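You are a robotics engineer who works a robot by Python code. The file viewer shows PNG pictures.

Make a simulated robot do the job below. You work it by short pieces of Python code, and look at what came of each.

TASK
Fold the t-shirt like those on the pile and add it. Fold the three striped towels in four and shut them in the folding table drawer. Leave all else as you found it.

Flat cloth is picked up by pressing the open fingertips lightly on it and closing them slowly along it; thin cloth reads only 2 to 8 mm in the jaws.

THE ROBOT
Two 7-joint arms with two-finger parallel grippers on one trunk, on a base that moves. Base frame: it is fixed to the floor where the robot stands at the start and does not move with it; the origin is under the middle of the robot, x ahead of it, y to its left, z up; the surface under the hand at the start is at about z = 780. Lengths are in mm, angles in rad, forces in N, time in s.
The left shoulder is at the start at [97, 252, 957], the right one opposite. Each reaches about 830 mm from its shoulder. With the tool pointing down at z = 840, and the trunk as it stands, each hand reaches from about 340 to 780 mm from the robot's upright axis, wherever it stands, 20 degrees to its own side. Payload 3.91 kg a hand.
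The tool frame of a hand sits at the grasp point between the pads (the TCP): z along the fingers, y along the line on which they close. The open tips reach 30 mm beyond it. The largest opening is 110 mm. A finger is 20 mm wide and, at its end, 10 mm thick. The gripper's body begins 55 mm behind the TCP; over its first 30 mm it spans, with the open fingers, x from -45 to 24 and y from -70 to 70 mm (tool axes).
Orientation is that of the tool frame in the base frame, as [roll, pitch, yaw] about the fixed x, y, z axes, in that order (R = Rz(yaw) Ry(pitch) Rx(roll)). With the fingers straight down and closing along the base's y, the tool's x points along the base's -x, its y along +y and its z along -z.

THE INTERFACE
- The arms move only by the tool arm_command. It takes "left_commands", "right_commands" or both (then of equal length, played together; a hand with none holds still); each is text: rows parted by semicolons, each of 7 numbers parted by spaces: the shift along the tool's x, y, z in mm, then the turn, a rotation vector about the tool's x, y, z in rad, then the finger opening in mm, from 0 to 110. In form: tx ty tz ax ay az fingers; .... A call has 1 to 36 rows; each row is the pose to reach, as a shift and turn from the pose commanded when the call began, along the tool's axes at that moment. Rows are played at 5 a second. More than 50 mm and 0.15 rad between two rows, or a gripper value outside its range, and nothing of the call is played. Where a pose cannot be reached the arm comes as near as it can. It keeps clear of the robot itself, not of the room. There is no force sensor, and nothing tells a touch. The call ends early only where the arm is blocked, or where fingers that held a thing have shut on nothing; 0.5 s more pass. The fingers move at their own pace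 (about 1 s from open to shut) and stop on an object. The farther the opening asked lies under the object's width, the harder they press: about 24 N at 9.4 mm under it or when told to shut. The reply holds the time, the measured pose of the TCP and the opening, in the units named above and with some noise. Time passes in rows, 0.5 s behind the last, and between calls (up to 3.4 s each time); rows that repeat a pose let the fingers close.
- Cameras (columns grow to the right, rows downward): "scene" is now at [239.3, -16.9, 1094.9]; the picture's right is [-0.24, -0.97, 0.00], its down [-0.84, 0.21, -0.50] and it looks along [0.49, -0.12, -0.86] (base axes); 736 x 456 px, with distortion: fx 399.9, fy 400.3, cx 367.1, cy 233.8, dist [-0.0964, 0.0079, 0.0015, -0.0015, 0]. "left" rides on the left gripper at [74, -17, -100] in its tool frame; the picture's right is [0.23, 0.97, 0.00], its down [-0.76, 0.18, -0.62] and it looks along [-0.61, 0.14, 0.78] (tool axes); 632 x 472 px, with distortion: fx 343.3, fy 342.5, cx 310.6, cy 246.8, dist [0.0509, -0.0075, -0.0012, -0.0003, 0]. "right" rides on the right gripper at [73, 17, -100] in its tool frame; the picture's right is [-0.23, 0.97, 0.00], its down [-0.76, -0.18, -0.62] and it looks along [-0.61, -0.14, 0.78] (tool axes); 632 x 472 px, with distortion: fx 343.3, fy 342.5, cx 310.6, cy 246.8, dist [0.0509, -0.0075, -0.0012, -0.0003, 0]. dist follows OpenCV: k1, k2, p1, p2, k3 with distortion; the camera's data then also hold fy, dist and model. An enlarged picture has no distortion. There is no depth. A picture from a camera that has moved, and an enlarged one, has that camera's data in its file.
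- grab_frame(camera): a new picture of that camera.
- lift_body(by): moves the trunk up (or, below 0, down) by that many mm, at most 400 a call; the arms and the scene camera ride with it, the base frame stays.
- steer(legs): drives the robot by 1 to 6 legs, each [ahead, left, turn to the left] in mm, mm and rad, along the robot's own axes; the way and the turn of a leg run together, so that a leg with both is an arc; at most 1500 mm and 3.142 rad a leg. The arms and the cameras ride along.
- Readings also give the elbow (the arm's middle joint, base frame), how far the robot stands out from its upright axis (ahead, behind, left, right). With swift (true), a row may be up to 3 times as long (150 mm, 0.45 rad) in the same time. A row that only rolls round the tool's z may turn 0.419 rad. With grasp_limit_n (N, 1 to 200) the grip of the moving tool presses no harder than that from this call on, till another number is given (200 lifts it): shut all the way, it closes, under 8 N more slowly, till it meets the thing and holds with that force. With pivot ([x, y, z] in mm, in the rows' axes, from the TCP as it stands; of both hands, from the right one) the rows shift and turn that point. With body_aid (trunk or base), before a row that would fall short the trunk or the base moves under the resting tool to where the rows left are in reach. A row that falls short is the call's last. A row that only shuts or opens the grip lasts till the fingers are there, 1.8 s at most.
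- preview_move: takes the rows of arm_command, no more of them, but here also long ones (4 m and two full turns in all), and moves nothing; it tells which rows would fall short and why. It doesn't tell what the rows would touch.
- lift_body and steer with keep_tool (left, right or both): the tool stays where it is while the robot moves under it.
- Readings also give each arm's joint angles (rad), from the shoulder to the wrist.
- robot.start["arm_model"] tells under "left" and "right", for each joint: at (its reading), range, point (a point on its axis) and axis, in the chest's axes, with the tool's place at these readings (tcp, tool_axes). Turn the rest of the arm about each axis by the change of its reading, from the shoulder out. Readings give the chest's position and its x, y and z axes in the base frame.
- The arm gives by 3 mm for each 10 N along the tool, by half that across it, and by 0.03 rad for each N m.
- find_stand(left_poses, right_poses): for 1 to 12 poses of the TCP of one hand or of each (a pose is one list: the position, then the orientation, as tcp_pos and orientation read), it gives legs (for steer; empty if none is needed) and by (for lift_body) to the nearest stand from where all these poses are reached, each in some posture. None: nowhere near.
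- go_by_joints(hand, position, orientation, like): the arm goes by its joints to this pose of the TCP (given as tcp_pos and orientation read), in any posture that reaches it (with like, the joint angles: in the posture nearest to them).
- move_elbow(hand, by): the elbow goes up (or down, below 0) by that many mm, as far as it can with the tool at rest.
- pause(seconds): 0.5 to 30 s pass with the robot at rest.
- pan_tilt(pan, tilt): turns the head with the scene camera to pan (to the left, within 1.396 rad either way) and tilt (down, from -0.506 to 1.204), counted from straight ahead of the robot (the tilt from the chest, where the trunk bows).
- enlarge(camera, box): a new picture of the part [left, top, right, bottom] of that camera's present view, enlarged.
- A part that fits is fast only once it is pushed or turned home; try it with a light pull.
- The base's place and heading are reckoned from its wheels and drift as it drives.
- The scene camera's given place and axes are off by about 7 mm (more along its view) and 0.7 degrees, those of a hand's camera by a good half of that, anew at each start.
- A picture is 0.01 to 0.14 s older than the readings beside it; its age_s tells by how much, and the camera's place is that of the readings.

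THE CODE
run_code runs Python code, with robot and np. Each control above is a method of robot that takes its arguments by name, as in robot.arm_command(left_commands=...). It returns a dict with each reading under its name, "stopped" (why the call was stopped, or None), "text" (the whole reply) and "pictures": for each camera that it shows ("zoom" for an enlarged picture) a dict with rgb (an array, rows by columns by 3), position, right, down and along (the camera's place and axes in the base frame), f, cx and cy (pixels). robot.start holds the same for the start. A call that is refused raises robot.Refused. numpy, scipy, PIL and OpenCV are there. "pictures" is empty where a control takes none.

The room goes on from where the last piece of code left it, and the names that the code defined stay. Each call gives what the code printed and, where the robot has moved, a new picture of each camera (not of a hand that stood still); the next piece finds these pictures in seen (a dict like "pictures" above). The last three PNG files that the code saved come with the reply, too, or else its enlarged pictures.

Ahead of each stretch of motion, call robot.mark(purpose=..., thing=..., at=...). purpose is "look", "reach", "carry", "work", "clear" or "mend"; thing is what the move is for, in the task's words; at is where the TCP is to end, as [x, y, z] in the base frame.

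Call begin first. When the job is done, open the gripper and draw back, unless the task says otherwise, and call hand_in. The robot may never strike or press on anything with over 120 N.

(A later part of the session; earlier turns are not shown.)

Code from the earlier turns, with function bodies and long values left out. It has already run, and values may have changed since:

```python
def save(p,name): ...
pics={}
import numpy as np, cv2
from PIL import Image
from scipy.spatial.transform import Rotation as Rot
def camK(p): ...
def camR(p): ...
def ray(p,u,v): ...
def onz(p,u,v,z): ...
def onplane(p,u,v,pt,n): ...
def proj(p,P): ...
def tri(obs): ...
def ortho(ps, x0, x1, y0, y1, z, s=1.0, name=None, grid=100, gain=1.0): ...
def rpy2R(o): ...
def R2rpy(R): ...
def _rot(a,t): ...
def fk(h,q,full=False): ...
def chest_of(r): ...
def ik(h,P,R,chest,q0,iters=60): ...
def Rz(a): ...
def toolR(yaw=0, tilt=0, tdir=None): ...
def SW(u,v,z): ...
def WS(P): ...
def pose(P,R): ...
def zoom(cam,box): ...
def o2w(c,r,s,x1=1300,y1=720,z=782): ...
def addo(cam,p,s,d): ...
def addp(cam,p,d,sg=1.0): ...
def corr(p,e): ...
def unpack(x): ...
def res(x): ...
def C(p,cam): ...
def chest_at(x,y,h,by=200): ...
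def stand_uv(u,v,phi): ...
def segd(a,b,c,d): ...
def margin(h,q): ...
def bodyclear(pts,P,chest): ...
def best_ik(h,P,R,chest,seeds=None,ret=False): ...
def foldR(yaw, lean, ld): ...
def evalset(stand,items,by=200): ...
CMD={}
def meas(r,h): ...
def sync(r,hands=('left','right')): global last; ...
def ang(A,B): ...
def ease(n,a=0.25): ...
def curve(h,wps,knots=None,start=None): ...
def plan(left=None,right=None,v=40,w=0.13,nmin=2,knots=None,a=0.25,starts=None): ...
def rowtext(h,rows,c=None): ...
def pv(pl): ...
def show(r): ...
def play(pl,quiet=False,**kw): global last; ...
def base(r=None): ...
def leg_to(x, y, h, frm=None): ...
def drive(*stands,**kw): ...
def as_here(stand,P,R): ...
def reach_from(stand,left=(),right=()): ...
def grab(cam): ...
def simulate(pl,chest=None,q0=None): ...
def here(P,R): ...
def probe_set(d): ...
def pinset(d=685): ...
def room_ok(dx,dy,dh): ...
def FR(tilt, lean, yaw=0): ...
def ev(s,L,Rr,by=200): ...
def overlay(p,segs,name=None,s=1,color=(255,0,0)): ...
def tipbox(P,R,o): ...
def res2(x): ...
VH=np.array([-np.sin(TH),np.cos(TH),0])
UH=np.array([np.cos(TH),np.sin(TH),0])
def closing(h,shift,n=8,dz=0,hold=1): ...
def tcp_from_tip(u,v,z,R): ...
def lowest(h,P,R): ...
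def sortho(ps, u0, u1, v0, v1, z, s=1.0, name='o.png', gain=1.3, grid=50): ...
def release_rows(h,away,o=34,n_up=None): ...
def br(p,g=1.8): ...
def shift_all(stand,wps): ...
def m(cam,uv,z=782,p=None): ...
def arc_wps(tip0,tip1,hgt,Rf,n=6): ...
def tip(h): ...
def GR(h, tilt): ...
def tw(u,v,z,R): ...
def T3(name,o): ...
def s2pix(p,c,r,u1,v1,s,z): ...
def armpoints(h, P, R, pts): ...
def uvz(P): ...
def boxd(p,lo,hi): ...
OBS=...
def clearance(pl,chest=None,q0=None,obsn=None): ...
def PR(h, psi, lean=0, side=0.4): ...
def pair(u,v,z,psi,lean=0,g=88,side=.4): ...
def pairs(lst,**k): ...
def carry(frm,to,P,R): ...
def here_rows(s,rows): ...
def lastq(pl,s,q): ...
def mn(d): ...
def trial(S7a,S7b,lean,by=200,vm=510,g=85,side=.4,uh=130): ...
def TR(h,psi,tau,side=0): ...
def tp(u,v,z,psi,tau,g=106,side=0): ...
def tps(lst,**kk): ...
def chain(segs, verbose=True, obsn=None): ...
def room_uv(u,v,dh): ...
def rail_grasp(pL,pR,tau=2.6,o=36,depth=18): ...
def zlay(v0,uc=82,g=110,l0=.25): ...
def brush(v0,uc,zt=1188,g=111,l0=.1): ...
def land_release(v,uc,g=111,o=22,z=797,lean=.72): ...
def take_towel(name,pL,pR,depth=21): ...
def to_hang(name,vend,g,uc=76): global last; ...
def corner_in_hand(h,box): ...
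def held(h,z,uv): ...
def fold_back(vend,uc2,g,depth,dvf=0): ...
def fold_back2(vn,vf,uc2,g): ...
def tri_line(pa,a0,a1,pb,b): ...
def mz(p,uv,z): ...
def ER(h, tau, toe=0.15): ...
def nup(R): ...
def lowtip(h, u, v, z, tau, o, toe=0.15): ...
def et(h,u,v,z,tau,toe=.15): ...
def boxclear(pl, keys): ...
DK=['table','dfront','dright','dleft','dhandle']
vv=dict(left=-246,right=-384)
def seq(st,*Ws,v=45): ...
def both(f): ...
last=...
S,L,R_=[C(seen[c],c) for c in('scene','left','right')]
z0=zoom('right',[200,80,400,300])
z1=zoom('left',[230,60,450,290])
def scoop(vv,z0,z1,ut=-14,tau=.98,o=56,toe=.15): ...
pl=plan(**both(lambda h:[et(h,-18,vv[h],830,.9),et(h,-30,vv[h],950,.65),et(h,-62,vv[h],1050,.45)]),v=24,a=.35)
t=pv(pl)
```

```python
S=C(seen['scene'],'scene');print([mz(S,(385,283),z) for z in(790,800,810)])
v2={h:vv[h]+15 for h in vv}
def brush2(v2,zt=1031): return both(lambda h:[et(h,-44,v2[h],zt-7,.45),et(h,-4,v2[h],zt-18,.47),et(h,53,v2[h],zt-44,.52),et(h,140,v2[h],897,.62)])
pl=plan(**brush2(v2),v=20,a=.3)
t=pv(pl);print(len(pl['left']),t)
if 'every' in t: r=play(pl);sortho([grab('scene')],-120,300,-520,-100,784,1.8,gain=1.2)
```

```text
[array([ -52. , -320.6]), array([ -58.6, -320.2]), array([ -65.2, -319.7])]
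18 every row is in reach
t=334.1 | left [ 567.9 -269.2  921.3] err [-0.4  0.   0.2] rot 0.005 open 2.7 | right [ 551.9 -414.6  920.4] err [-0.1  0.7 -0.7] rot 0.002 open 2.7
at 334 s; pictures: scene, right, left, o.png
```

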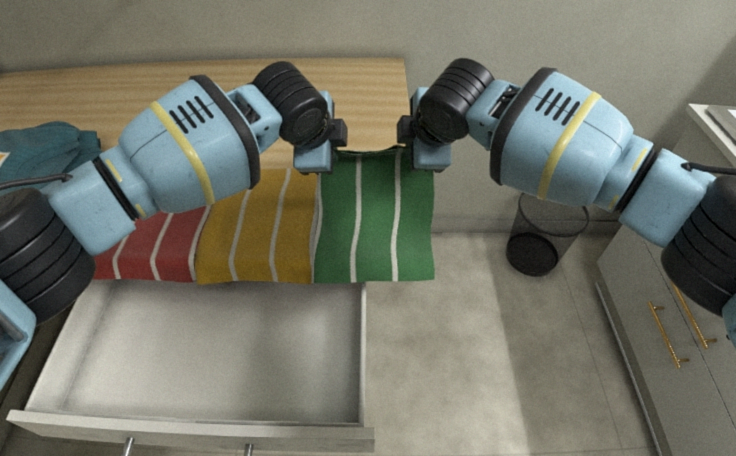

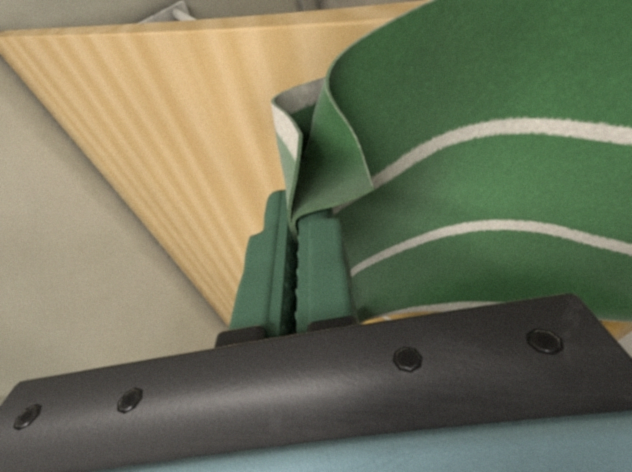

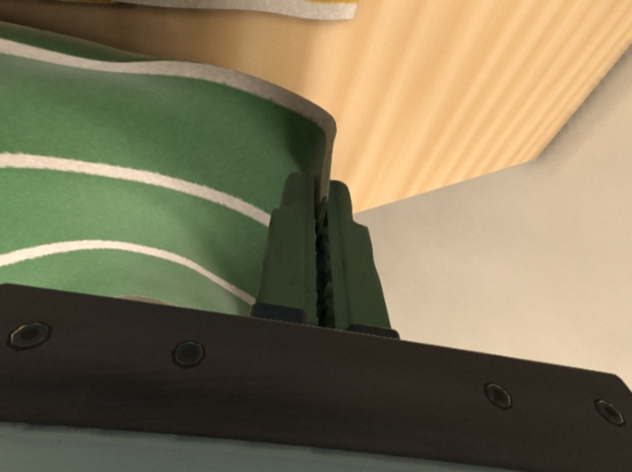

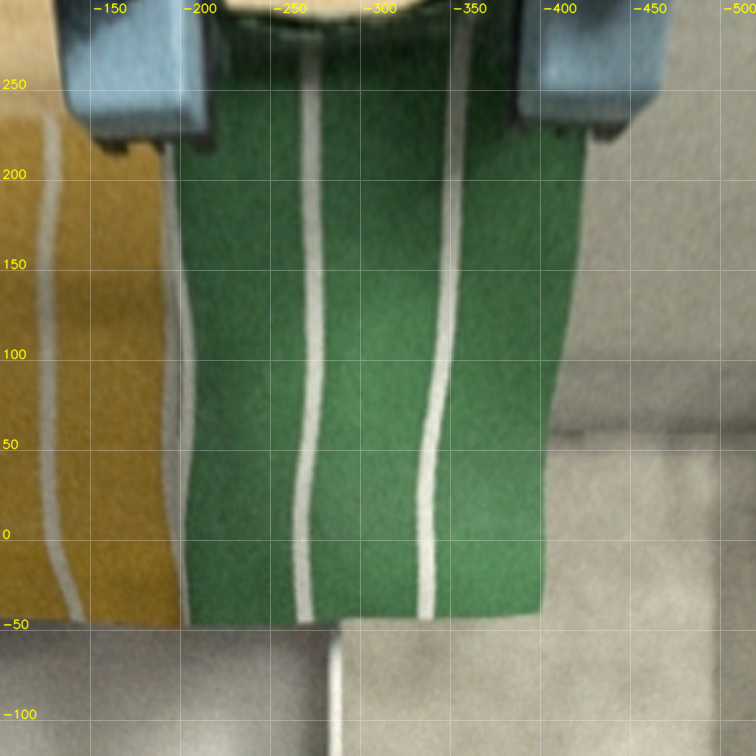

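```python
def fold2_back(v3,uend,zpre):
    p1=plan(**both(lambda h:[et(h,uend+100,v3[h],868,.7),et(h,uend+35,v3[h],822,.82),et(h,uend,v3[h],799,.9)]),v=20,a=.3)
    out={}
    for h in p1:
        out[h]=p1[h]+[list(lowtip(h,uend-du,v3[h],z,tau,o)) for du,z,tau,o in((1,798,.9,14),(4,798,.91,28),(16,798,.93,38),(32,794,.95,48),(44,780,.97,56),(48,zpre[h]+4,.98,58),(48,zpre[h],.98,58))]
    return out,len(p1['left'])
v3={h:v2[h]+3 for h in v2}
pl,n=fold2_back(v3,-13,dict(left=755,right=750))
t=pv(pl);print(len(pl['left']),t,boxclear(pl,DK))
robot.mark(purpose="work", thing="green striped towel: second fold", at=pl['left'][n-1][0].tolist())
if 'every' in t:
    r=play({h:pl[h][:n+2] for h in pl})
    robot.mark(purpose="reach", thing="green striped towel: all four layers", at=pl['left'][-1][0].tolist())
    r=play({h:pl[h][n+2:] for h in pl});sortho([grab('scene')],-120,300,-520,-100,788,1.8,gain=1.2)
```

```text
20 every row is in reach {'l:table': 16, 'r:table': 16}
t=337.6 | left [ 415.2 -249.5  827.3] err [ 0.2 -0.4  0. ] rot 0.004 open 27.5 | right [ 399.3 -394.4  827.1] err [ 0.6  0.8 -0.2] rot 0.005 open 28.4 
t=339.2 | left [ 377.8 -244.7  795.9] err [0.2 0.2 0.3] rot 0.005 open 58.8 | right [ 361.5 -390.4  790. ] err [ 0.2  0.6 -0.6] rot 0.006 open 58.8
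at 339 s; pictures: scene, right, left, o.png
```

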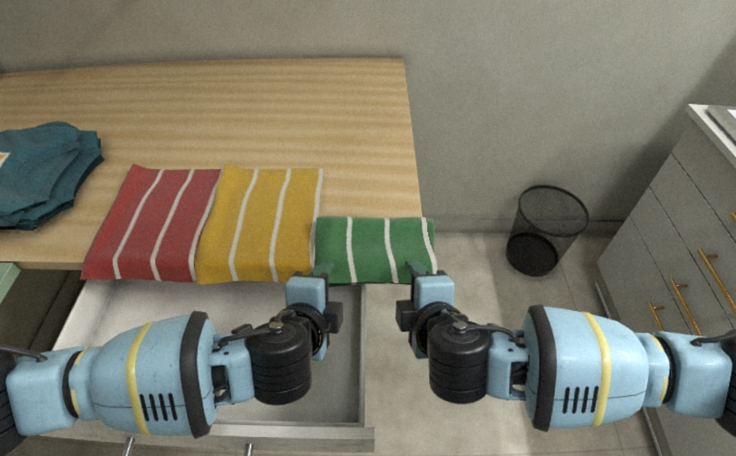

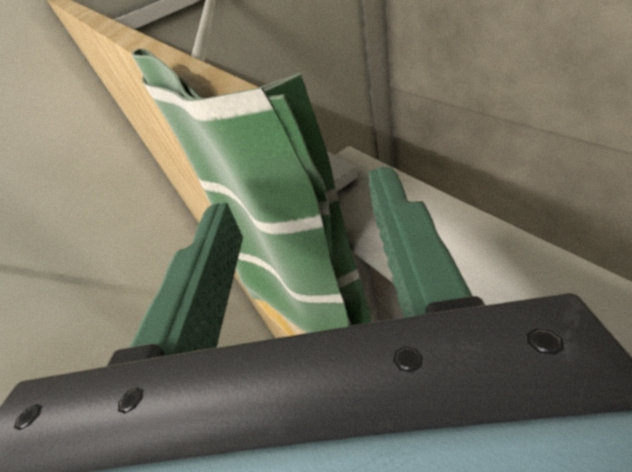

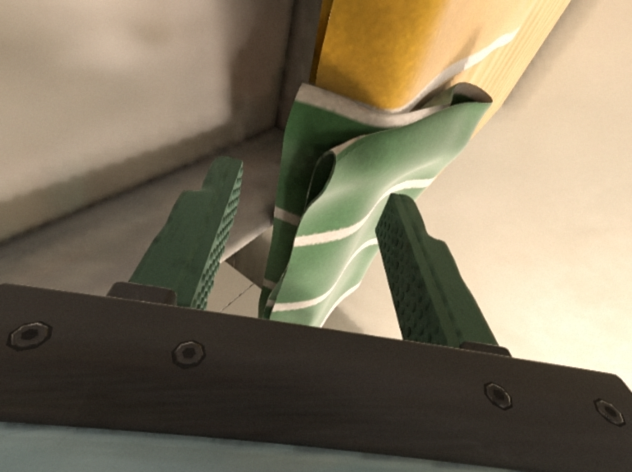

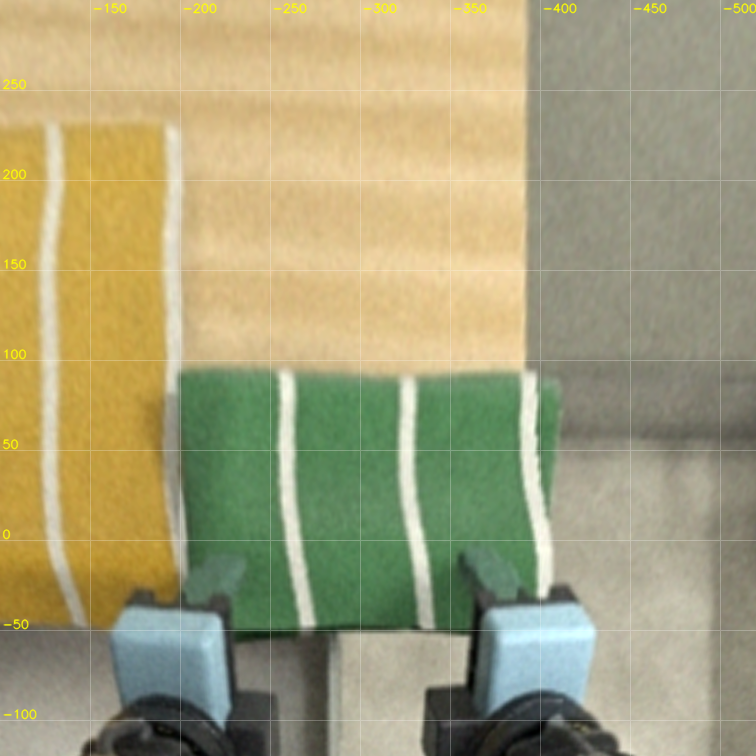

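```python
S,L,R_=[C(seen[c],c) for c in('scene','left','right')]
T3('low s1',[(L,274,214),(R_,358,276)]);T3('top s1',[(L,294,244),(R_,344,298)]);T3('low s2',[(L,263,285),(R_,338,192)]);T3('top s2',[(L,272,308),(R_,321,222)])
for h,p,uv,v in(('L low',L,(299,87),-203),('L top',L,(333,152),-208),('R low',R_,(301,73),-401),('R top',R_,(262,90),-400)): print(h,uvz(onplane(p,*uv,SW(0,v,0),VH)))
z0=zoom('right',[200,50,400,300]);z1=zoom('left',[230,60,450,290])
Image.fromarray(np.hstack([br(z1,1.4),br(z0,1.4)])).save('z0.png')
```

```text
low s1 [ -25.4 -270.1] 746 [4.9, 4.9]
top s1 [ -33.5 -272.1] 766 [5.8, 5.8]
low s2 [ -21.1 -342.1] 746 [5.7, 5.7]
top s2 [ -31.5 -340.2] 765 [4.4, 4.4]
L low [ -15.4 -203.   745.3]
L top [ -38.  -208.   779.7]
R low [ -10.8 -401.   739. ]
R top [  -4.7 -400.   756.5]
at 339 s; pictures: z0.png
```

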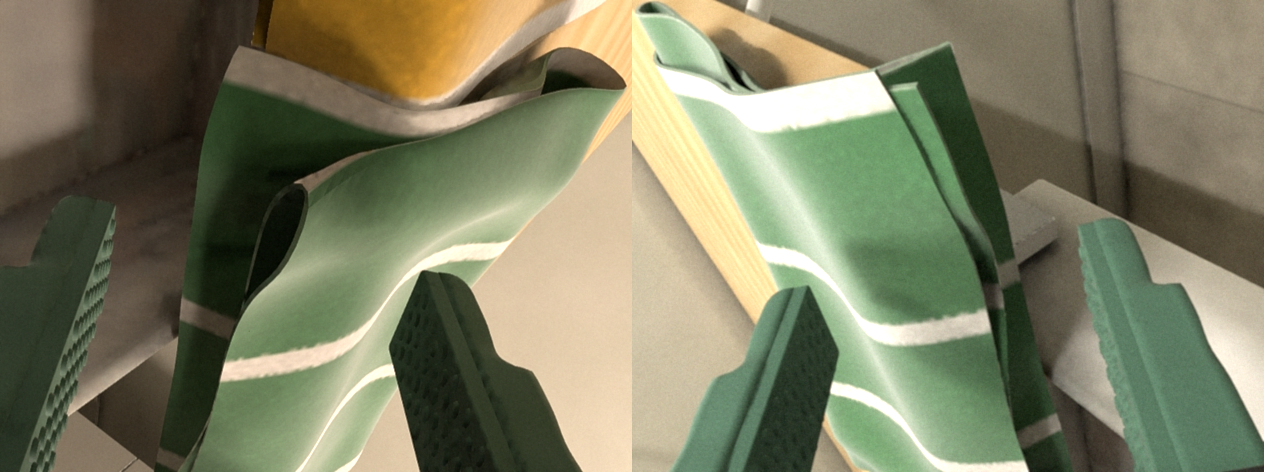

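```python
def scoop2(vv,zl,dz=dict(left=2.5,right=-1),tau=1.2,o=74,sweep=((-10,0,74),(-14,8,72),(-26,21,64),(-29,32,54),(-20,None,40),(-14,None,22))):
    p1=plan(**both(lambda h:[lowtip(h,-50,vv[h],zl+dz[h]+1,tau,o),lowtip(h,sweep[0][0],vv[h],zl+dz[h],tau,o)]),v=17,w=.08,a=.25)
    out={}
    for h in p1:
        rows=[]
        for i,(u,z,oo) in enumerate(sweep[1:]):
            zz=zl+z if z is not None else (776 if i==len(sweep)-3 else 780.5)
            rows.append(list(lowtip(h,u,vv[h],zz+dz[h],tau,oo)))
        rows.append(list(lowtip(h,-14,vv[h],780.5+dz[h],tau,8)))
        out[h]=p1[h]+rows+[[*rows[-1][:2],0]]*2
    return out
pl=scoop2(v3,733)
t=pv(pl);print(len(pl['left']),t,boxclear(pl,DK))
robot.mark(purpose="reach", thing="green striped towel: all four layers", at=pl['left'][-1][0].tolist())
if 'every' in t: r=play(pl)
```

```text
17 every row is in reach {'l:table': 7, 'l:dright': 19, 'r:table': 6}
t=343.3 | left [ 407.2 -248.1  800.2] err [0.5 0.1 2.7] rot 0.013 open 4.6 | right [ 390.6 -393.6  794.6] err [0.2 0.7 0.6] rot 0.006 open 4.6
at 343 s; pictures: scene, right, left
```

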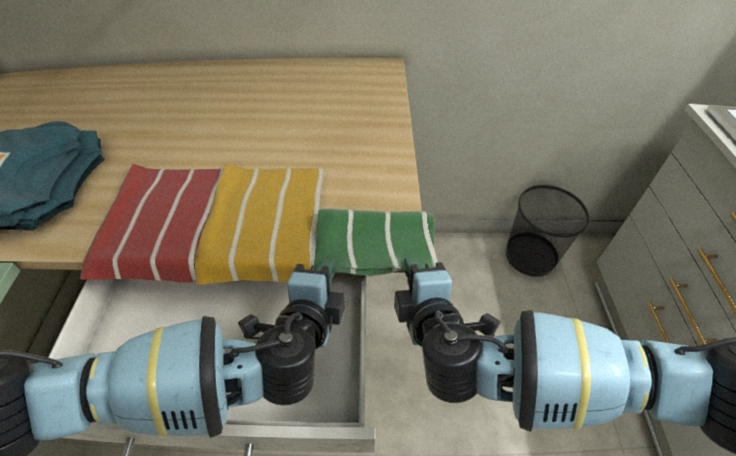

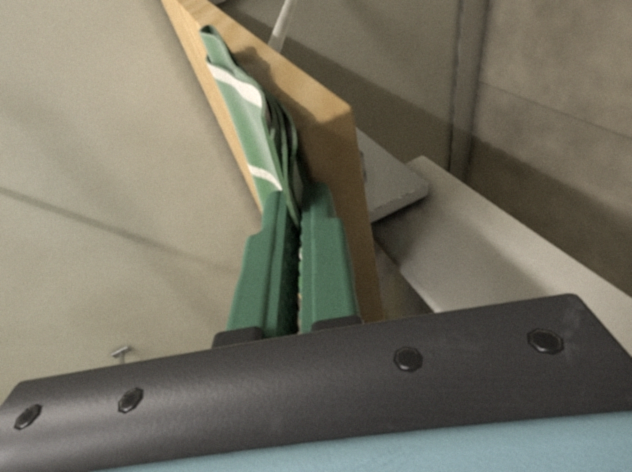

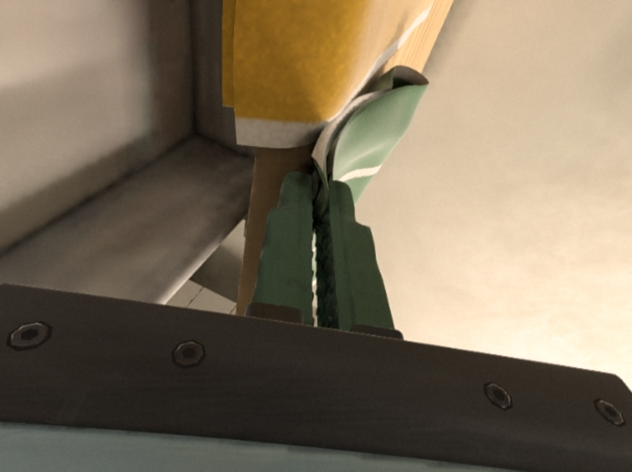

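```python
z0=zoom('right',[220,80,370,250]);z1=zoom('left',[260,90,400,250]);z2=zoom('scene',[290,195,460,300])
Image.fromarray(np.hstack([br(z1,1.7),br(z0,1.7)])).save('z0.png');Image.fromarray(br(z2,1.4)).save('z1.png')
```

```text
at 343 s; pictures: z0.png, z1.png
```

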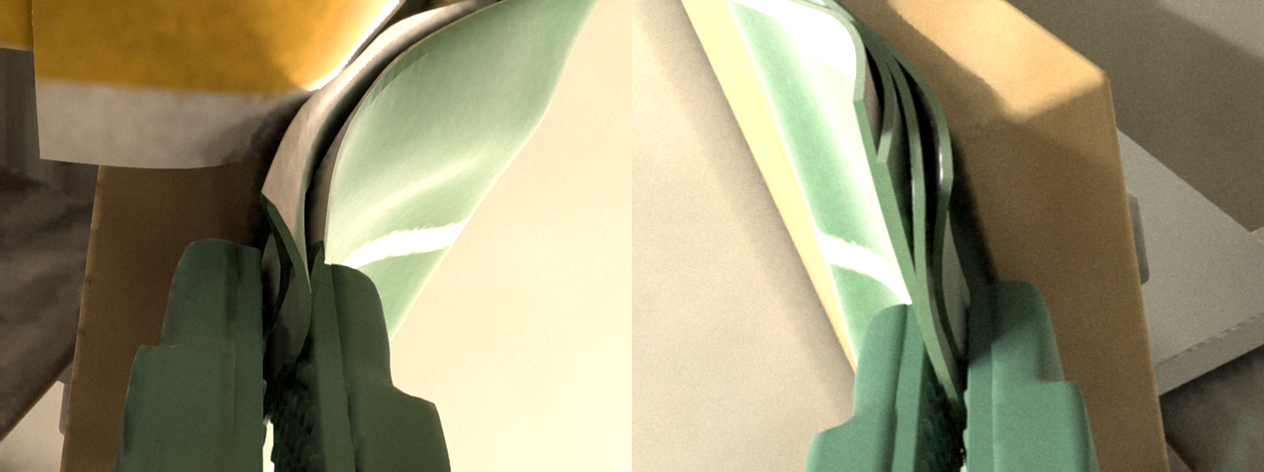

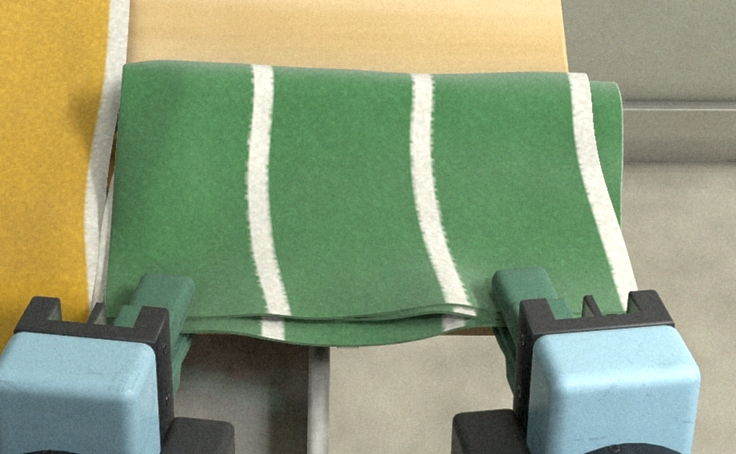

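```python
def carry_in(va,vb,zf=668,L=120,uend=-170):
    f=lambda h,s:va[h]+(vb[h]-va[h])*s
    return plan(**both(lambda h:[et(h,-22,f(h,0),815,1.05),et(h,-45,f(h,.1),885,.7),et(h,-66,f(h,.55),895,.45),et(h,-62,f(h,1),zf+L+28,.38),et(h,-72,f(h,1),zf+L-6,.33),et(h,uend+48,f(h,1),zf+62,.25),et(h,uend,f(h,1),zf+23,.2)]),v=22,w=.1,a=.2)
vb={h:v3[h]+150 for h in v3}
pl=carry_in(v3,vb)
t=pv(pl);print(len(pl['left']),t,boxclear(pl,DK))
robot.mark(purpose="carry", thing="green striped towel into the drawer", at=pl['left'][-1][0].tolist())
if 'every' in t: r=play(pl)
```

```text
33 every row is in reach {'l:table': 9, 'l:dfront': 4, 'l:dright': 24, 'r:table': 8, 'r:dfront': 4}
t=350.3 | left [289.8 -84.7 723.2] err [ 1.4 -0.6  3.1] rot 0.015 open 4.4 | right [ 272.4 -229.3  720.1] err [0.2 0.8 0. ] rot 0.003 open 4.6
at 350 s; pictures: scene, right, left
```

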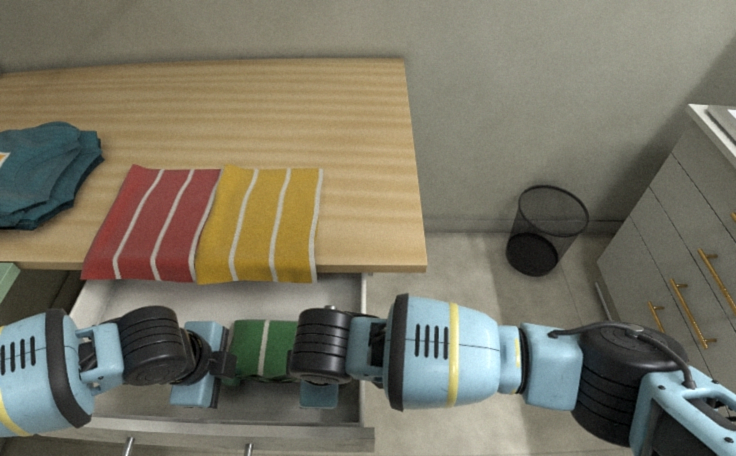

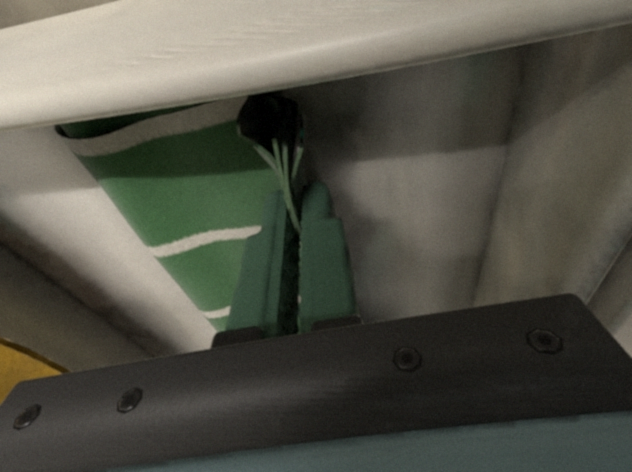

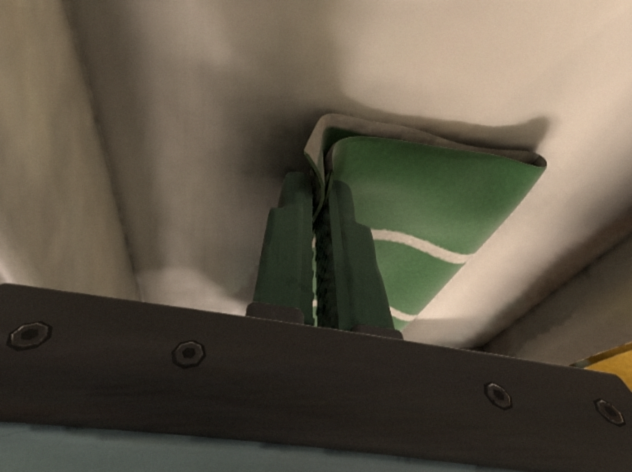

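```python
S,L,R_=[C(seen[c],c) for c in('scene','left','right')]
T3('s1 fold',[(L,468,258),(R_,208,316),(S,267,320)]);T3('s2 fold',[(L,417,317),(R_,150,251)]);T3('left fold corner',[(L,546,163),(S,232,320)])
print([uvz(meas(last,h)[0]+meas(last,h)[1][:,2]*30) for h in CMD])
for h in CMD:
    P,R=meas(last,h);print(h,Rot.from_matrix(R@CMD[h][1].T).as_rotvec()*1000,[uvz(P+R@np.array([x,y,-55])).round() for x in(-45,24) for y in(-70,70)])
z0=zoom('right',[220,80,400,250]);z1=zoom('left',[230,90,400,250])
Image.fromarray(np.hstack([br(z1,2),br(z0,2)])).save('z0.png')
```

```text
s1 fold [ -67.9 -114.8] 692 [3.9, 5.9, 2.2]
s2 fold [ -65.1 -184. ] 689 [4.9, 4.9]
left fold corner [-67.  -52.6] 693 [0.2, 0.2]
[array([-168.2,  -78.6,  694.2]), array([-169.8, -215.2,  691. ])]
left [ -6.  -13.5  -1.6] [array([-256., -110.,  768.]), array([-119., -110.,  798.]), array([-254.,  -42.,  758.]), array([-117.,  -42.,  788.])]
right [-1.2 -2.3 -1.6] [array([-119., -183.,  794.]), array([-257., -183.,  766.]), array([-117., -252.,  784.]), array([-255., -251.,  756.])]
at 350 s; pictures: z0.png
```

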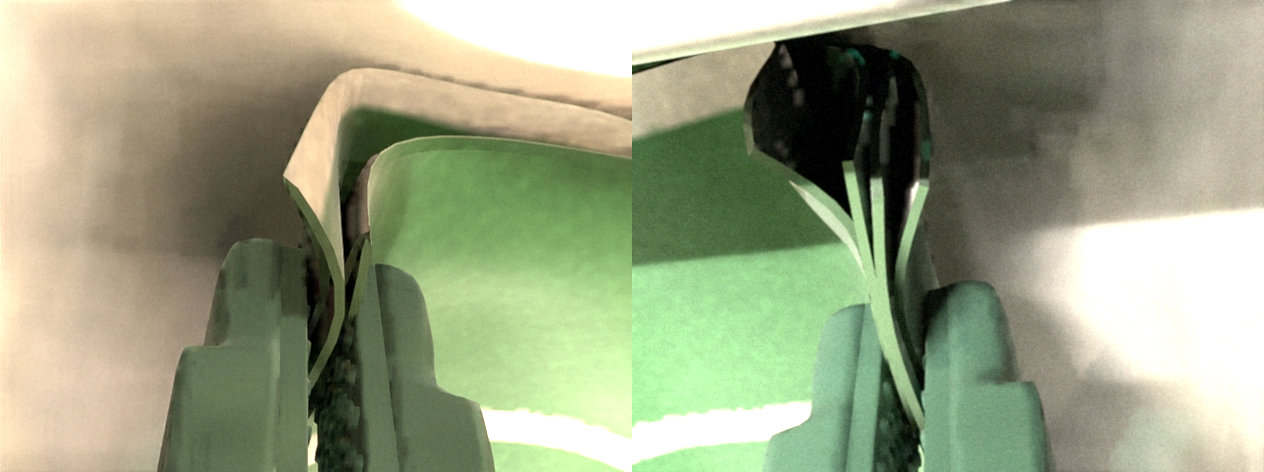

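```python
def release_in_drawer():
    return {h:[[CMD[h][0]+UH*du+[0,0,dz],CMD[h][1],o] for du,dz,o in((0,6,14),(-4,11,26),(-13,20,30),(-20,40,34))] for h in CMD}
pa=release_in_drawer()
Dy=stand_uv(-595,-40,0);bb=base()
vy=dict(left=-28,right=-172)
tgt=both(lambda h:(*carry(Dy,bb,*lowtip(h,-75,vy[h],775,1.05,70)[:2]),70))
pb=plan(**both(lambda h:[(*et(h,-170,vb[h]-25,815,.45),45),tgt[h]]),v=30,w=.11,a=.15,starts={h:pa[h][-1] for h in pa},knots=[0,.35,1])
pl={h:pa[h]+pb[h] for h in pa};t=pv(pl);print(len(pl['left']),t,boxclear(pl,DK),[uvz(tgt[h][0]) for h in tgt])
s6=C(pics['s6'],'scene');s1=C(pics['s1'],'scene');hg=C(pics['hang']['scene'],'scene')
T3('shuttle top',[(s1,133,378),(hg,161,422)]);T3('red tape',[(s1,346,342),(hg,318,347)]);T3('black tape',[(s1,263,377),(hg,257,390)])
```

```text
22 every row is in reach {'l:dfront': 10, 'l:dright': 23, 'r:dfront': 10} [array([ -83.3, -283.5,  820.1]), array([ -83. , -436.5,  820.1])]
shuttle top [-304.6  395.1] 860 [5.4, 5.4]
red tape [-92.2 388. ] 803 [3.9, 3.9]
black tape [-193.3  386.6] 805 [4.2, 4.2]
at 350 s; pictures: scene
```

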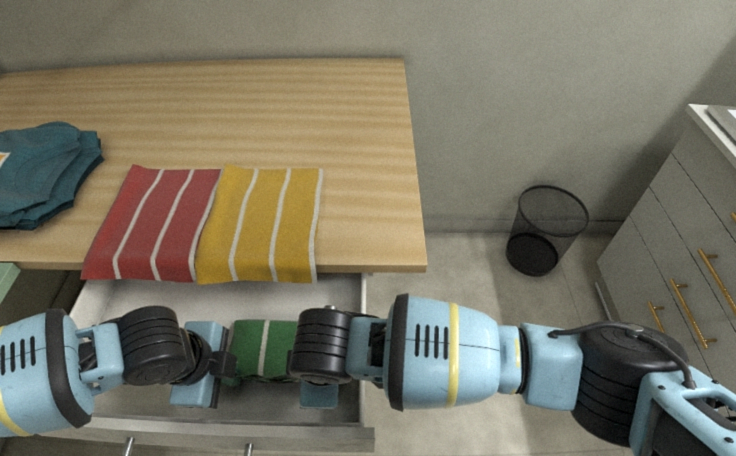

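```python
OBS['shuttle']=([-350,350,780],[-260,440,875]);OBS['side']=([-900,325,740],[-12,900,812])
tgt=both(lambda h:lowtip(h,-70,vy[h],765,1.1,72))
pb=plan(**both(lambda h:[(*et(h,-165,vb[h]+15,800,.45),48),tgt[h]]),v=30,w=.11,a=.15,starts={h:pa[h][-1] for h in pa},knots=[0,.35,1])
pl={h:pa[h]+pb[h] for h in pa};t=pv(pl);print(len(pl['left']),t,boxclear(pl,DK),mn(clearance(pl,obsn=['shuttle','side','case'])))
qq=lastq(pl,bb,None);print(mn(clearance({h:[pl[h][-1]] for h in pl},chest_at(*Dy),qq,['shuttle','side','case','dfront'])))
if 'every' in t:
    robot.mark(purpose="clear", thing="green striped towel in the drawer", at=pa['left'][-1][0].tolist())
    r=play({h:pl[h][:4] for h in pl})
    robot.mark(purpose="reach", thing="yellow striped towel: overhanging side", at=tgt['left'][0].tolist())
    r=play({h:pl[h][4:] for h in pl})
    r=drive(Dy,keep_tool='both');print(uvz(np.array(r['left_elbow'])))
```

```text
15 every row is in reach {'l:dfront': 10, 'r:dfront': 10} {}
{'l:case': 47, 'l:dfront': 54, 'l:shuttle': -10, 'l:side': 24, 'r:dfront': 54}
t=351.5 | left [268.1 -81.3 759.6] err [-0.5  0.6 -0.5] rot 0.003 open 33.8 | right [ 252.4 -227.   760. ] err [ 0.1  0.9 -0.1] rot 0.004 open 34.3 
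t=354.2 | left [389.  -44.7 811.6] err [-0.2  0.3  1.1] rot 0.004 open 70.7 | right [ 371.7 -195.6  811. ] err [-0.5  1.4  0.5] rot 0.004 open 70.7 
base [-118.0, -11.4, -0.115] wanted [-124.369, -4.344, -0.111] None []
[-334.5  297.2  903.1]
at 360 s; pictures: scene, right, left
```

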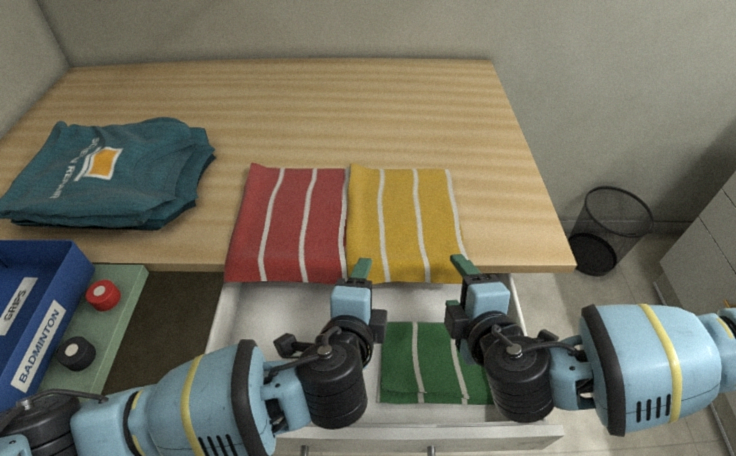

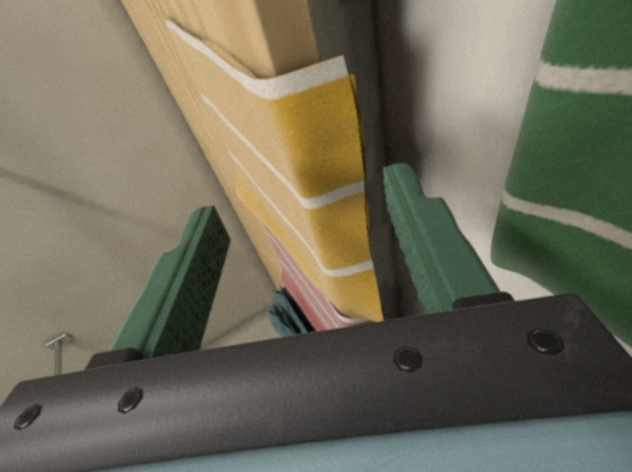

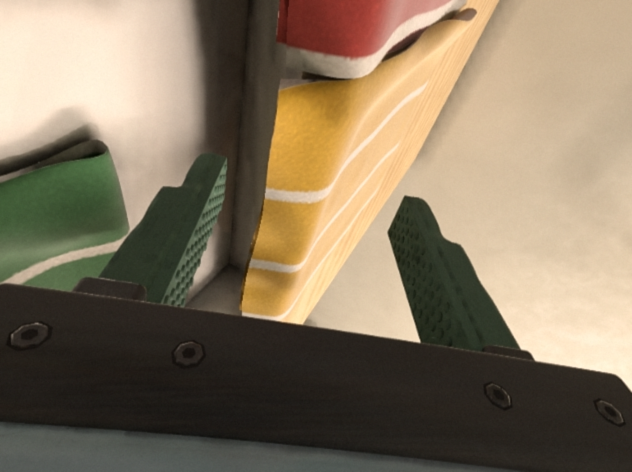

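```python
pics['y0']=dict(seen)
r=robot.move_elbow(hand='left',by=130);last=r;print(uvz(np.array(r['left_elbow'])),r['stopped'],r['left_joint angles']);show(r)
robot.mark(purpose="look", thing="side table by the left elbow", at=CMD['left'][0].tolist())
last=robot.pan_tilt(pan=0.75,tilt=0.85)
p=grab('scene')
print(proj(p,[SW(-305,395,860),SW(-92,388,803),SW(-193,387,805)]))
```

```text
[-228.2  274.  1037. ] None [1.669, 0.281, -2.049, 1.824, -0.075, -1.381, 0.469]
t=361.7 | left [388.8 -49.4 810.9] err [-0.2 -0.2  0.2] rot 0.003 open 70.7 | right [ 372.  -199.6  810.2] err [ 0.   0.1 -0.2] rot 0.000 open 70.7 
[[238.4 258.3]
 [346.7 210.4]
 [304.4 241.7]]
at 363 s; pictures: scene
```

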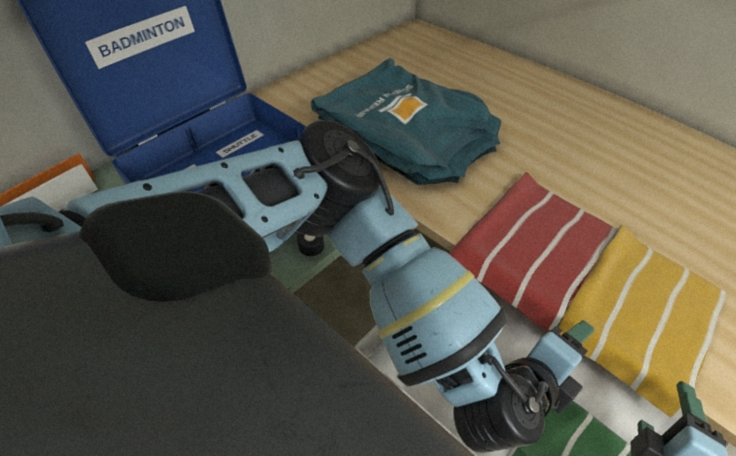

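```python
S,L,R_=[C(pics['y0'][c],c) for c in('scene','left','right')]
T3('s1',[(L,265,193),(R_,372,265)]);T3('s1 S',[(L,265,193),(S,386,283)]);T3('s2',[(L,251,263),(R_,363,187)]);T3('s2 S',[(R_,363,187),(S,428,284)])
T3('open corner',[(R_,344,56),(L,243,314)]);T3('fold corner',[(L,279,92),(R_,382,320)]);T3('red open',[(L,278,41),(S,345,283)])
print('table edge',[mz(S,uv,779) for uv in((575,266),(480,266),(215,265),(100,263))])
print('green',[mz(S,uv,685) for uv in((383,322),(380,402),(490,403))],'drawer',[mz(S,uv,742) for uv in((224,290),(514,290))])
```

```text
s1 [-22.9 -71.1] 755 [4.6, 4.6]
s1 S [-29.4 -66.4] 762 [2.6, 2.6]
s2 [ -20.2 -140. ] 752 [5.0, 5.0]
s2 S [ -24.4 -140.8] 748 [0.8, 0.8]
open corner [ -19.2 -211.6] 752 [5.2, 5.2]
fold corner [-32.  -9.] 759 [4.3, 4.3]
red open [-24.2   3.9] 753 [3.2, 3.2]
table edge [array([ -11.4, -393.3]), array([ -10.2, -226.5]), array([ -8.1, 222.2]), array([ -5.3, 433.3])]
green [array([-63.7, -64.2]), array([-203.4,  -56.5]), array([-207.4, -229.5])] drawer [array([-34.4, 210.9]), array([ -34.8, -290. ])]
at 363 s; pictures: none, as the robot has not moved
```

```python
OBS['table']=([-9,-395,752],[730,900,779])
vy=dict(left=-32,right=-181)
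SW2=((-13,0,72),(-16,8,70),(-22,18,62),(-22,28,52),(-18,None,38),(-15,None,22))
pl=scoop2(vy,741,dz=dict(left=3.5,right=-1),sweep=SW2)
t=pv(pl);print(len(pl['left']),t,boxclear(pl,DK),mn(clearance(pl,obsn=['shuttle','side','case'])))
robot.mark(purpose="reach", thing="yellow striped towel: overhanging side", at=pl['left'][-1][0].tolist())
if 'every' in t:
    r=play(pl);print(uvz(np.array(r['left_elbow'])))
    last=robot.pan_tilt(pan=0.0,tilt=0.85)
    z0=zoom('right',[220,60,400,250]);z1=zoom('left',[240,60,420,250])
    Image.fromarray(np.hstack([br(z1,1.4),br(z0,1.4)])).save('z0.png')
```

```text
14 every row is in reach {'l:table': 5, 'r:table': 3} {}
t=366.7 | left [428.8 -54.  799.2] err [ 0.4 -0.6  0.7] rot 0.009 open 2.7 | right [ 410.5 -210.6  793.8] err [-0.4 -0.2 -0.2] rot 0.005 open 14.6 
[-230.2  262.5 1028. ]
at 368 s; pictures: scene, right, left, z0.png
```

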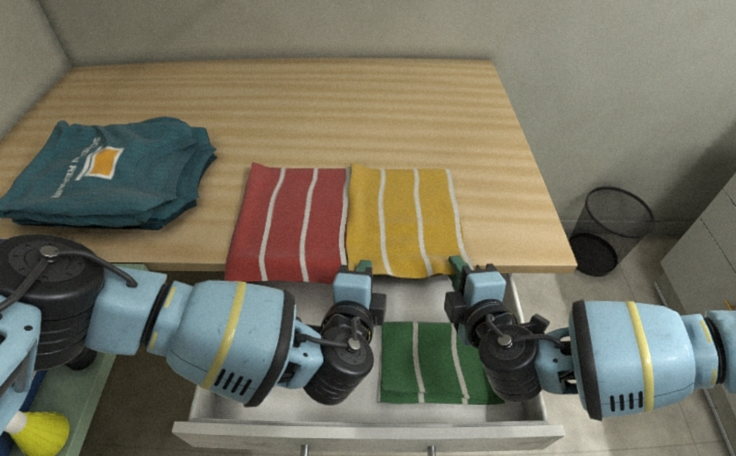

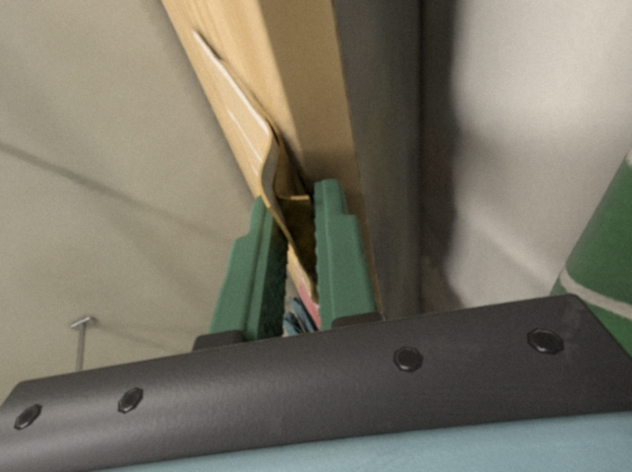

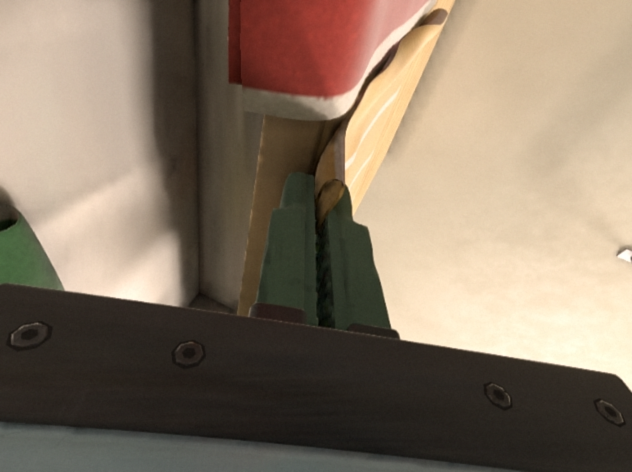

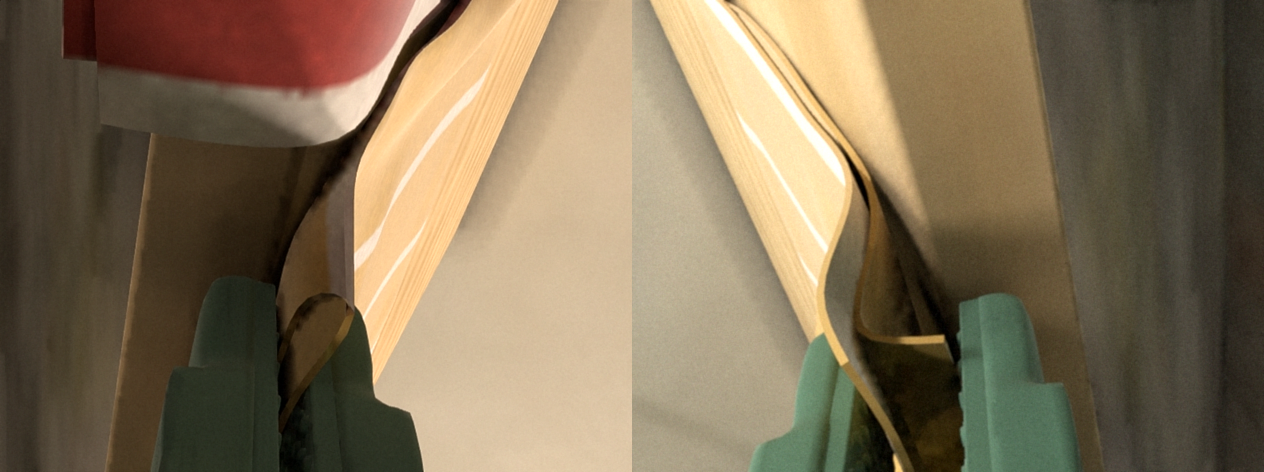

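```python
print('shuttle',proj(C(seen['scene'],'scene'),[SW(-305,395,860)]))
robot.mark(purpose="mend", thing="yellow striped towel: flatten the edge in the right jaws", at=(CMD['right'][0]-UH*12).tolist())
rows=[list(lowtip('right',u,vy['right'],z,1.2,o)) for u,z,o in((-15,773,26),(-22,775,24),(-28,779,18),(-30,782,10))]
rows+=[[*rows[-1][:2],0]]*2
r=play(dict(right=rows))
z0=zoom('right',[220,60,400,250]);Image.fromarray(br(z0,1.4)).save('z0.png')
```

```text
shuttle [[ -0.3 426.1]]
t=370.1 | left [428.7 -54.  799.2] err [ 0.3 -0.6  0.7] rot 0.009 open 2.7 | right [ 395.1 -208.4  798.1] err [-0.3  0.3  0.7] rot 0.003 open 13.8
at 370 s; pictures: scene, right, z0.png
```

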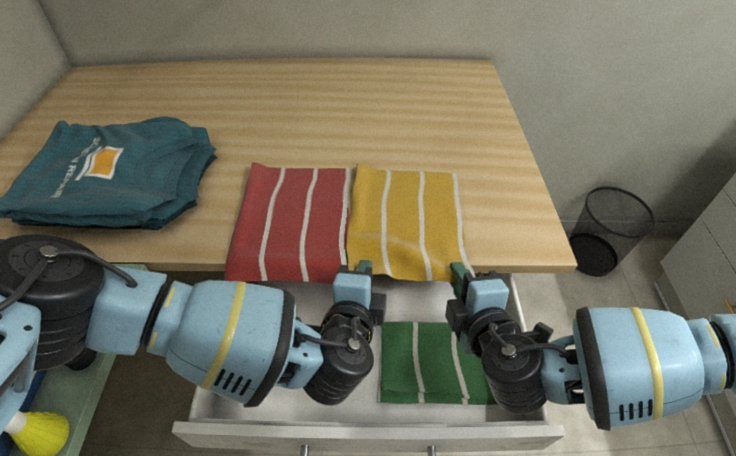

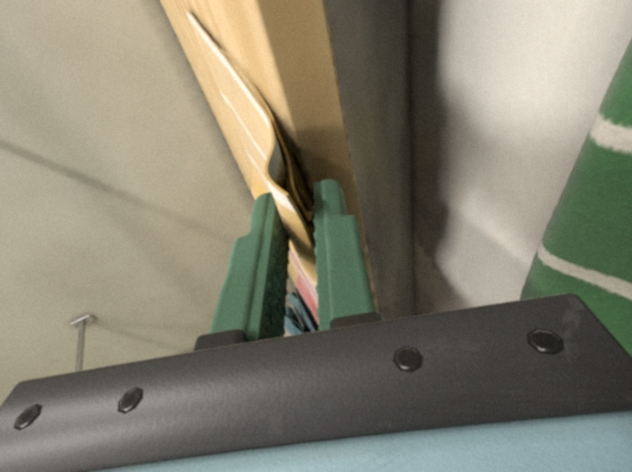

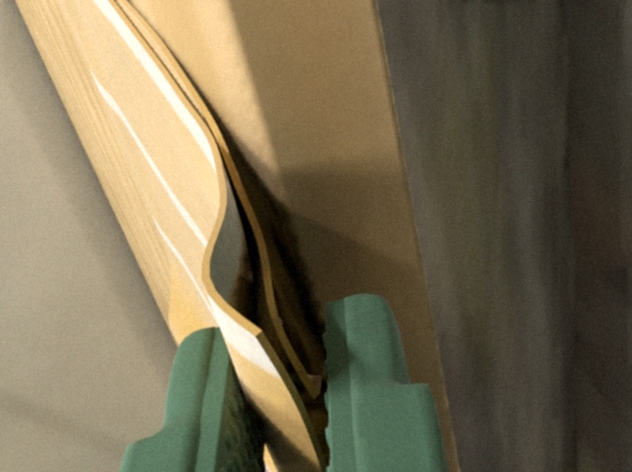

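```python
z0=zoom('right',[255,175,365,330]);z2=zoom('scene',[400,235,510,303])
Image.fromarray(br(z0,2.2)).save('z0.png');Image.fromarray(br(z2,1.5)).save('z1.png')
print(last['text'])
```

```text
time_s: 370.1
left_tcp_pos: [428.7, -54.0, 799.2]
left_orientation: [1.929, 0.056, 1.319]
left_opening: 2.7
left_joint angles: [1.641, 0.246, -2.063, 1.649, -0.192, -1.304, 0.515]
left_elbow: [271.9, 256.0, 1027.0]
right_tcp_pos: [395.1, -208.4, 798.1]
right_orientation: [-1.941, 0.054, -1.541]
right_opening: 13.8
right_joint angles: [1.529, 0.651, -1.941, 1.871, -0.393, -1.157, 0.417]
right_elbow: [130.9, -471.0, 1018.8]
right joints allow a turn about the tool's z of: [4.538, -3.84]
trunk travel left (down, up): [-419.0, 95.0]
robot x, y, heading: [-118.0, -11.4, -0.115]
stands out: [580.0, 280.0, 380.0, 500.0]
chest position: [-82.2, -12.3, 1165.6]
chest axes: [[0.9021, -0.1037, -0.4188], [0.1142, 0.9935, 0.0], [0.416, -0.0478, 0.9081]]
head pan, tilt: [0.002, 0.852]
at 370 s; pictures: z0.png, z1.png
```

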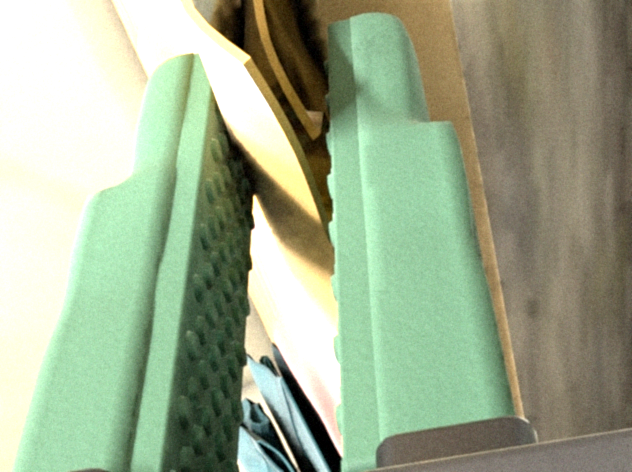

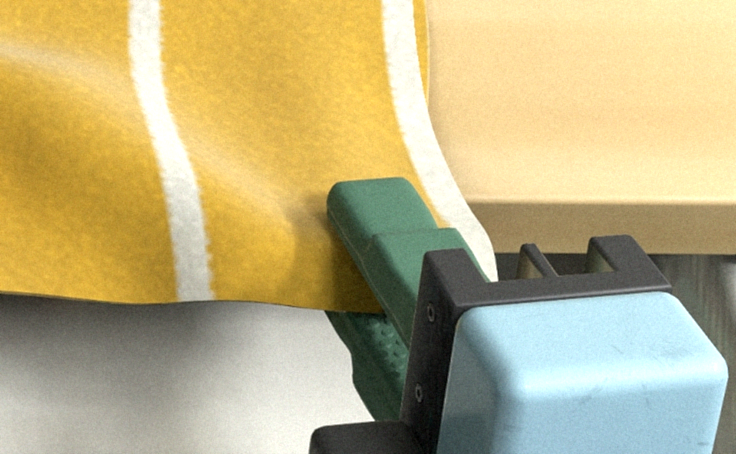

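```python
v2={h:vy[h]-18 for h in vy}
robot.mark(purpose="work", thing="yellow striped towel: second fold", at=SW(-85,v2['left'],1070).tolist())
pl=plan(**both(lambda h:[et(h,-24,vy[h],830,1.05),et(h,-32,vy[h]-8,950,.7),et(h,-64,v2[h],1050,.45)]),v=24,a=.35)
t=pv(pl);print(len(pl['left']),t)
if 'every' in t: r=play(pl);print(uvz(np.array(r['left_elbow'])))
```

```text
17 every row is in reach
t=374.0 | left [ 390.2  -67.4 1076.7] err [ 0.3 -0.2 -0. ] rot 0.002 open 2.7 | right [ 372.1 -224.  1076.8] err [-0.3  0.2  0.1] rot 0.003 open 12.9 
[-215.3  285.2 1224.9]
at 374 s; pictures: scene, right, left
```

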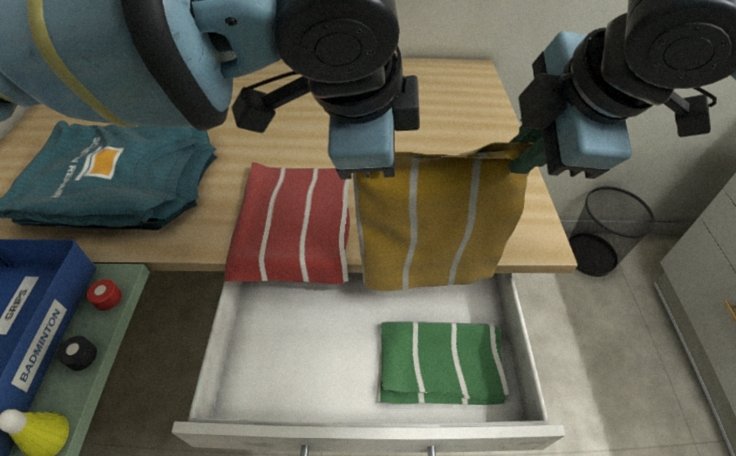

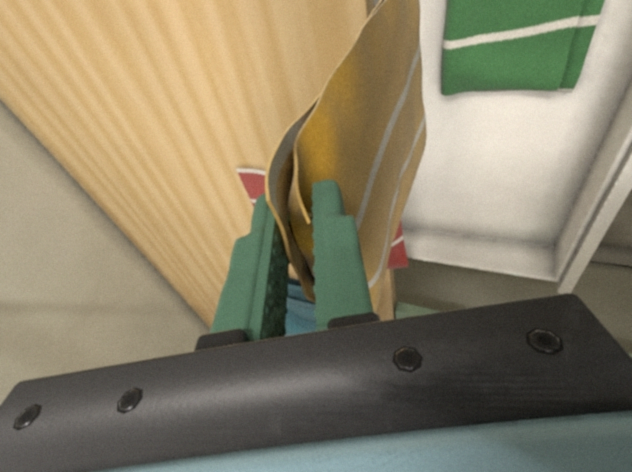

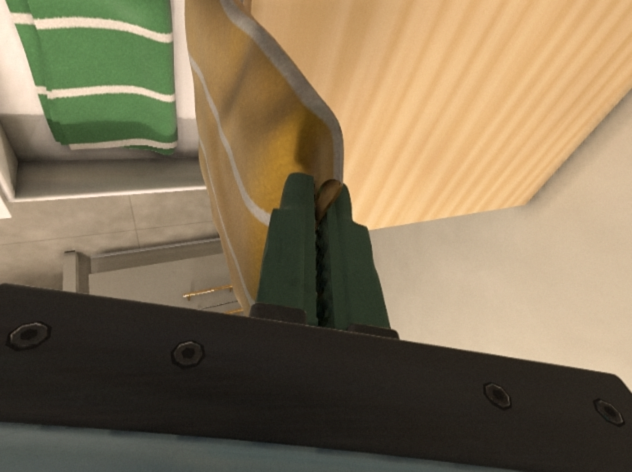

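```python
S=C(seen['scene'],'scene');print([uvz(onplane(S,*uv,SW(-64,0,0),UH)) for uv in((372,290),(430,287),(492,278))])
def brush2(v2,zt=1031,ut=140): return both(lambda h:[et(h,-46,v2[h],zt-7,.45),et(h,-5,v2[h],zt-18,.47),et(h,53,v2[h],zt-44,.52),et(h,ut,v2[h],897,.62)])
pl=plan(**brush2(v2,1026,147),v=20,a=.3)
t=pv(pl);print(len(pl['left']),t)
if 'every' in t: r=play(pl);sortho([grab('scene')],-120,300,-320,100,784,1.8,gain=1.2)
```

```text
[array([-64. , -42.9, 790. ]), array([ -64. , -133. ,  798.5]), array([ -64. , -224.8,  822.8])]
19 every row is in reach
t=379.7 | left [595.1 -90.3 921.2] err [-0.2 -0.2  0.1] rot 0.003 open 2.7 | right [ 578.2 -247.2  921.1] err [ 0.4 -0.1 -0. ] rot 0.003 open 12.6
at 380 s; pictures: scene, right, left, o.png
```

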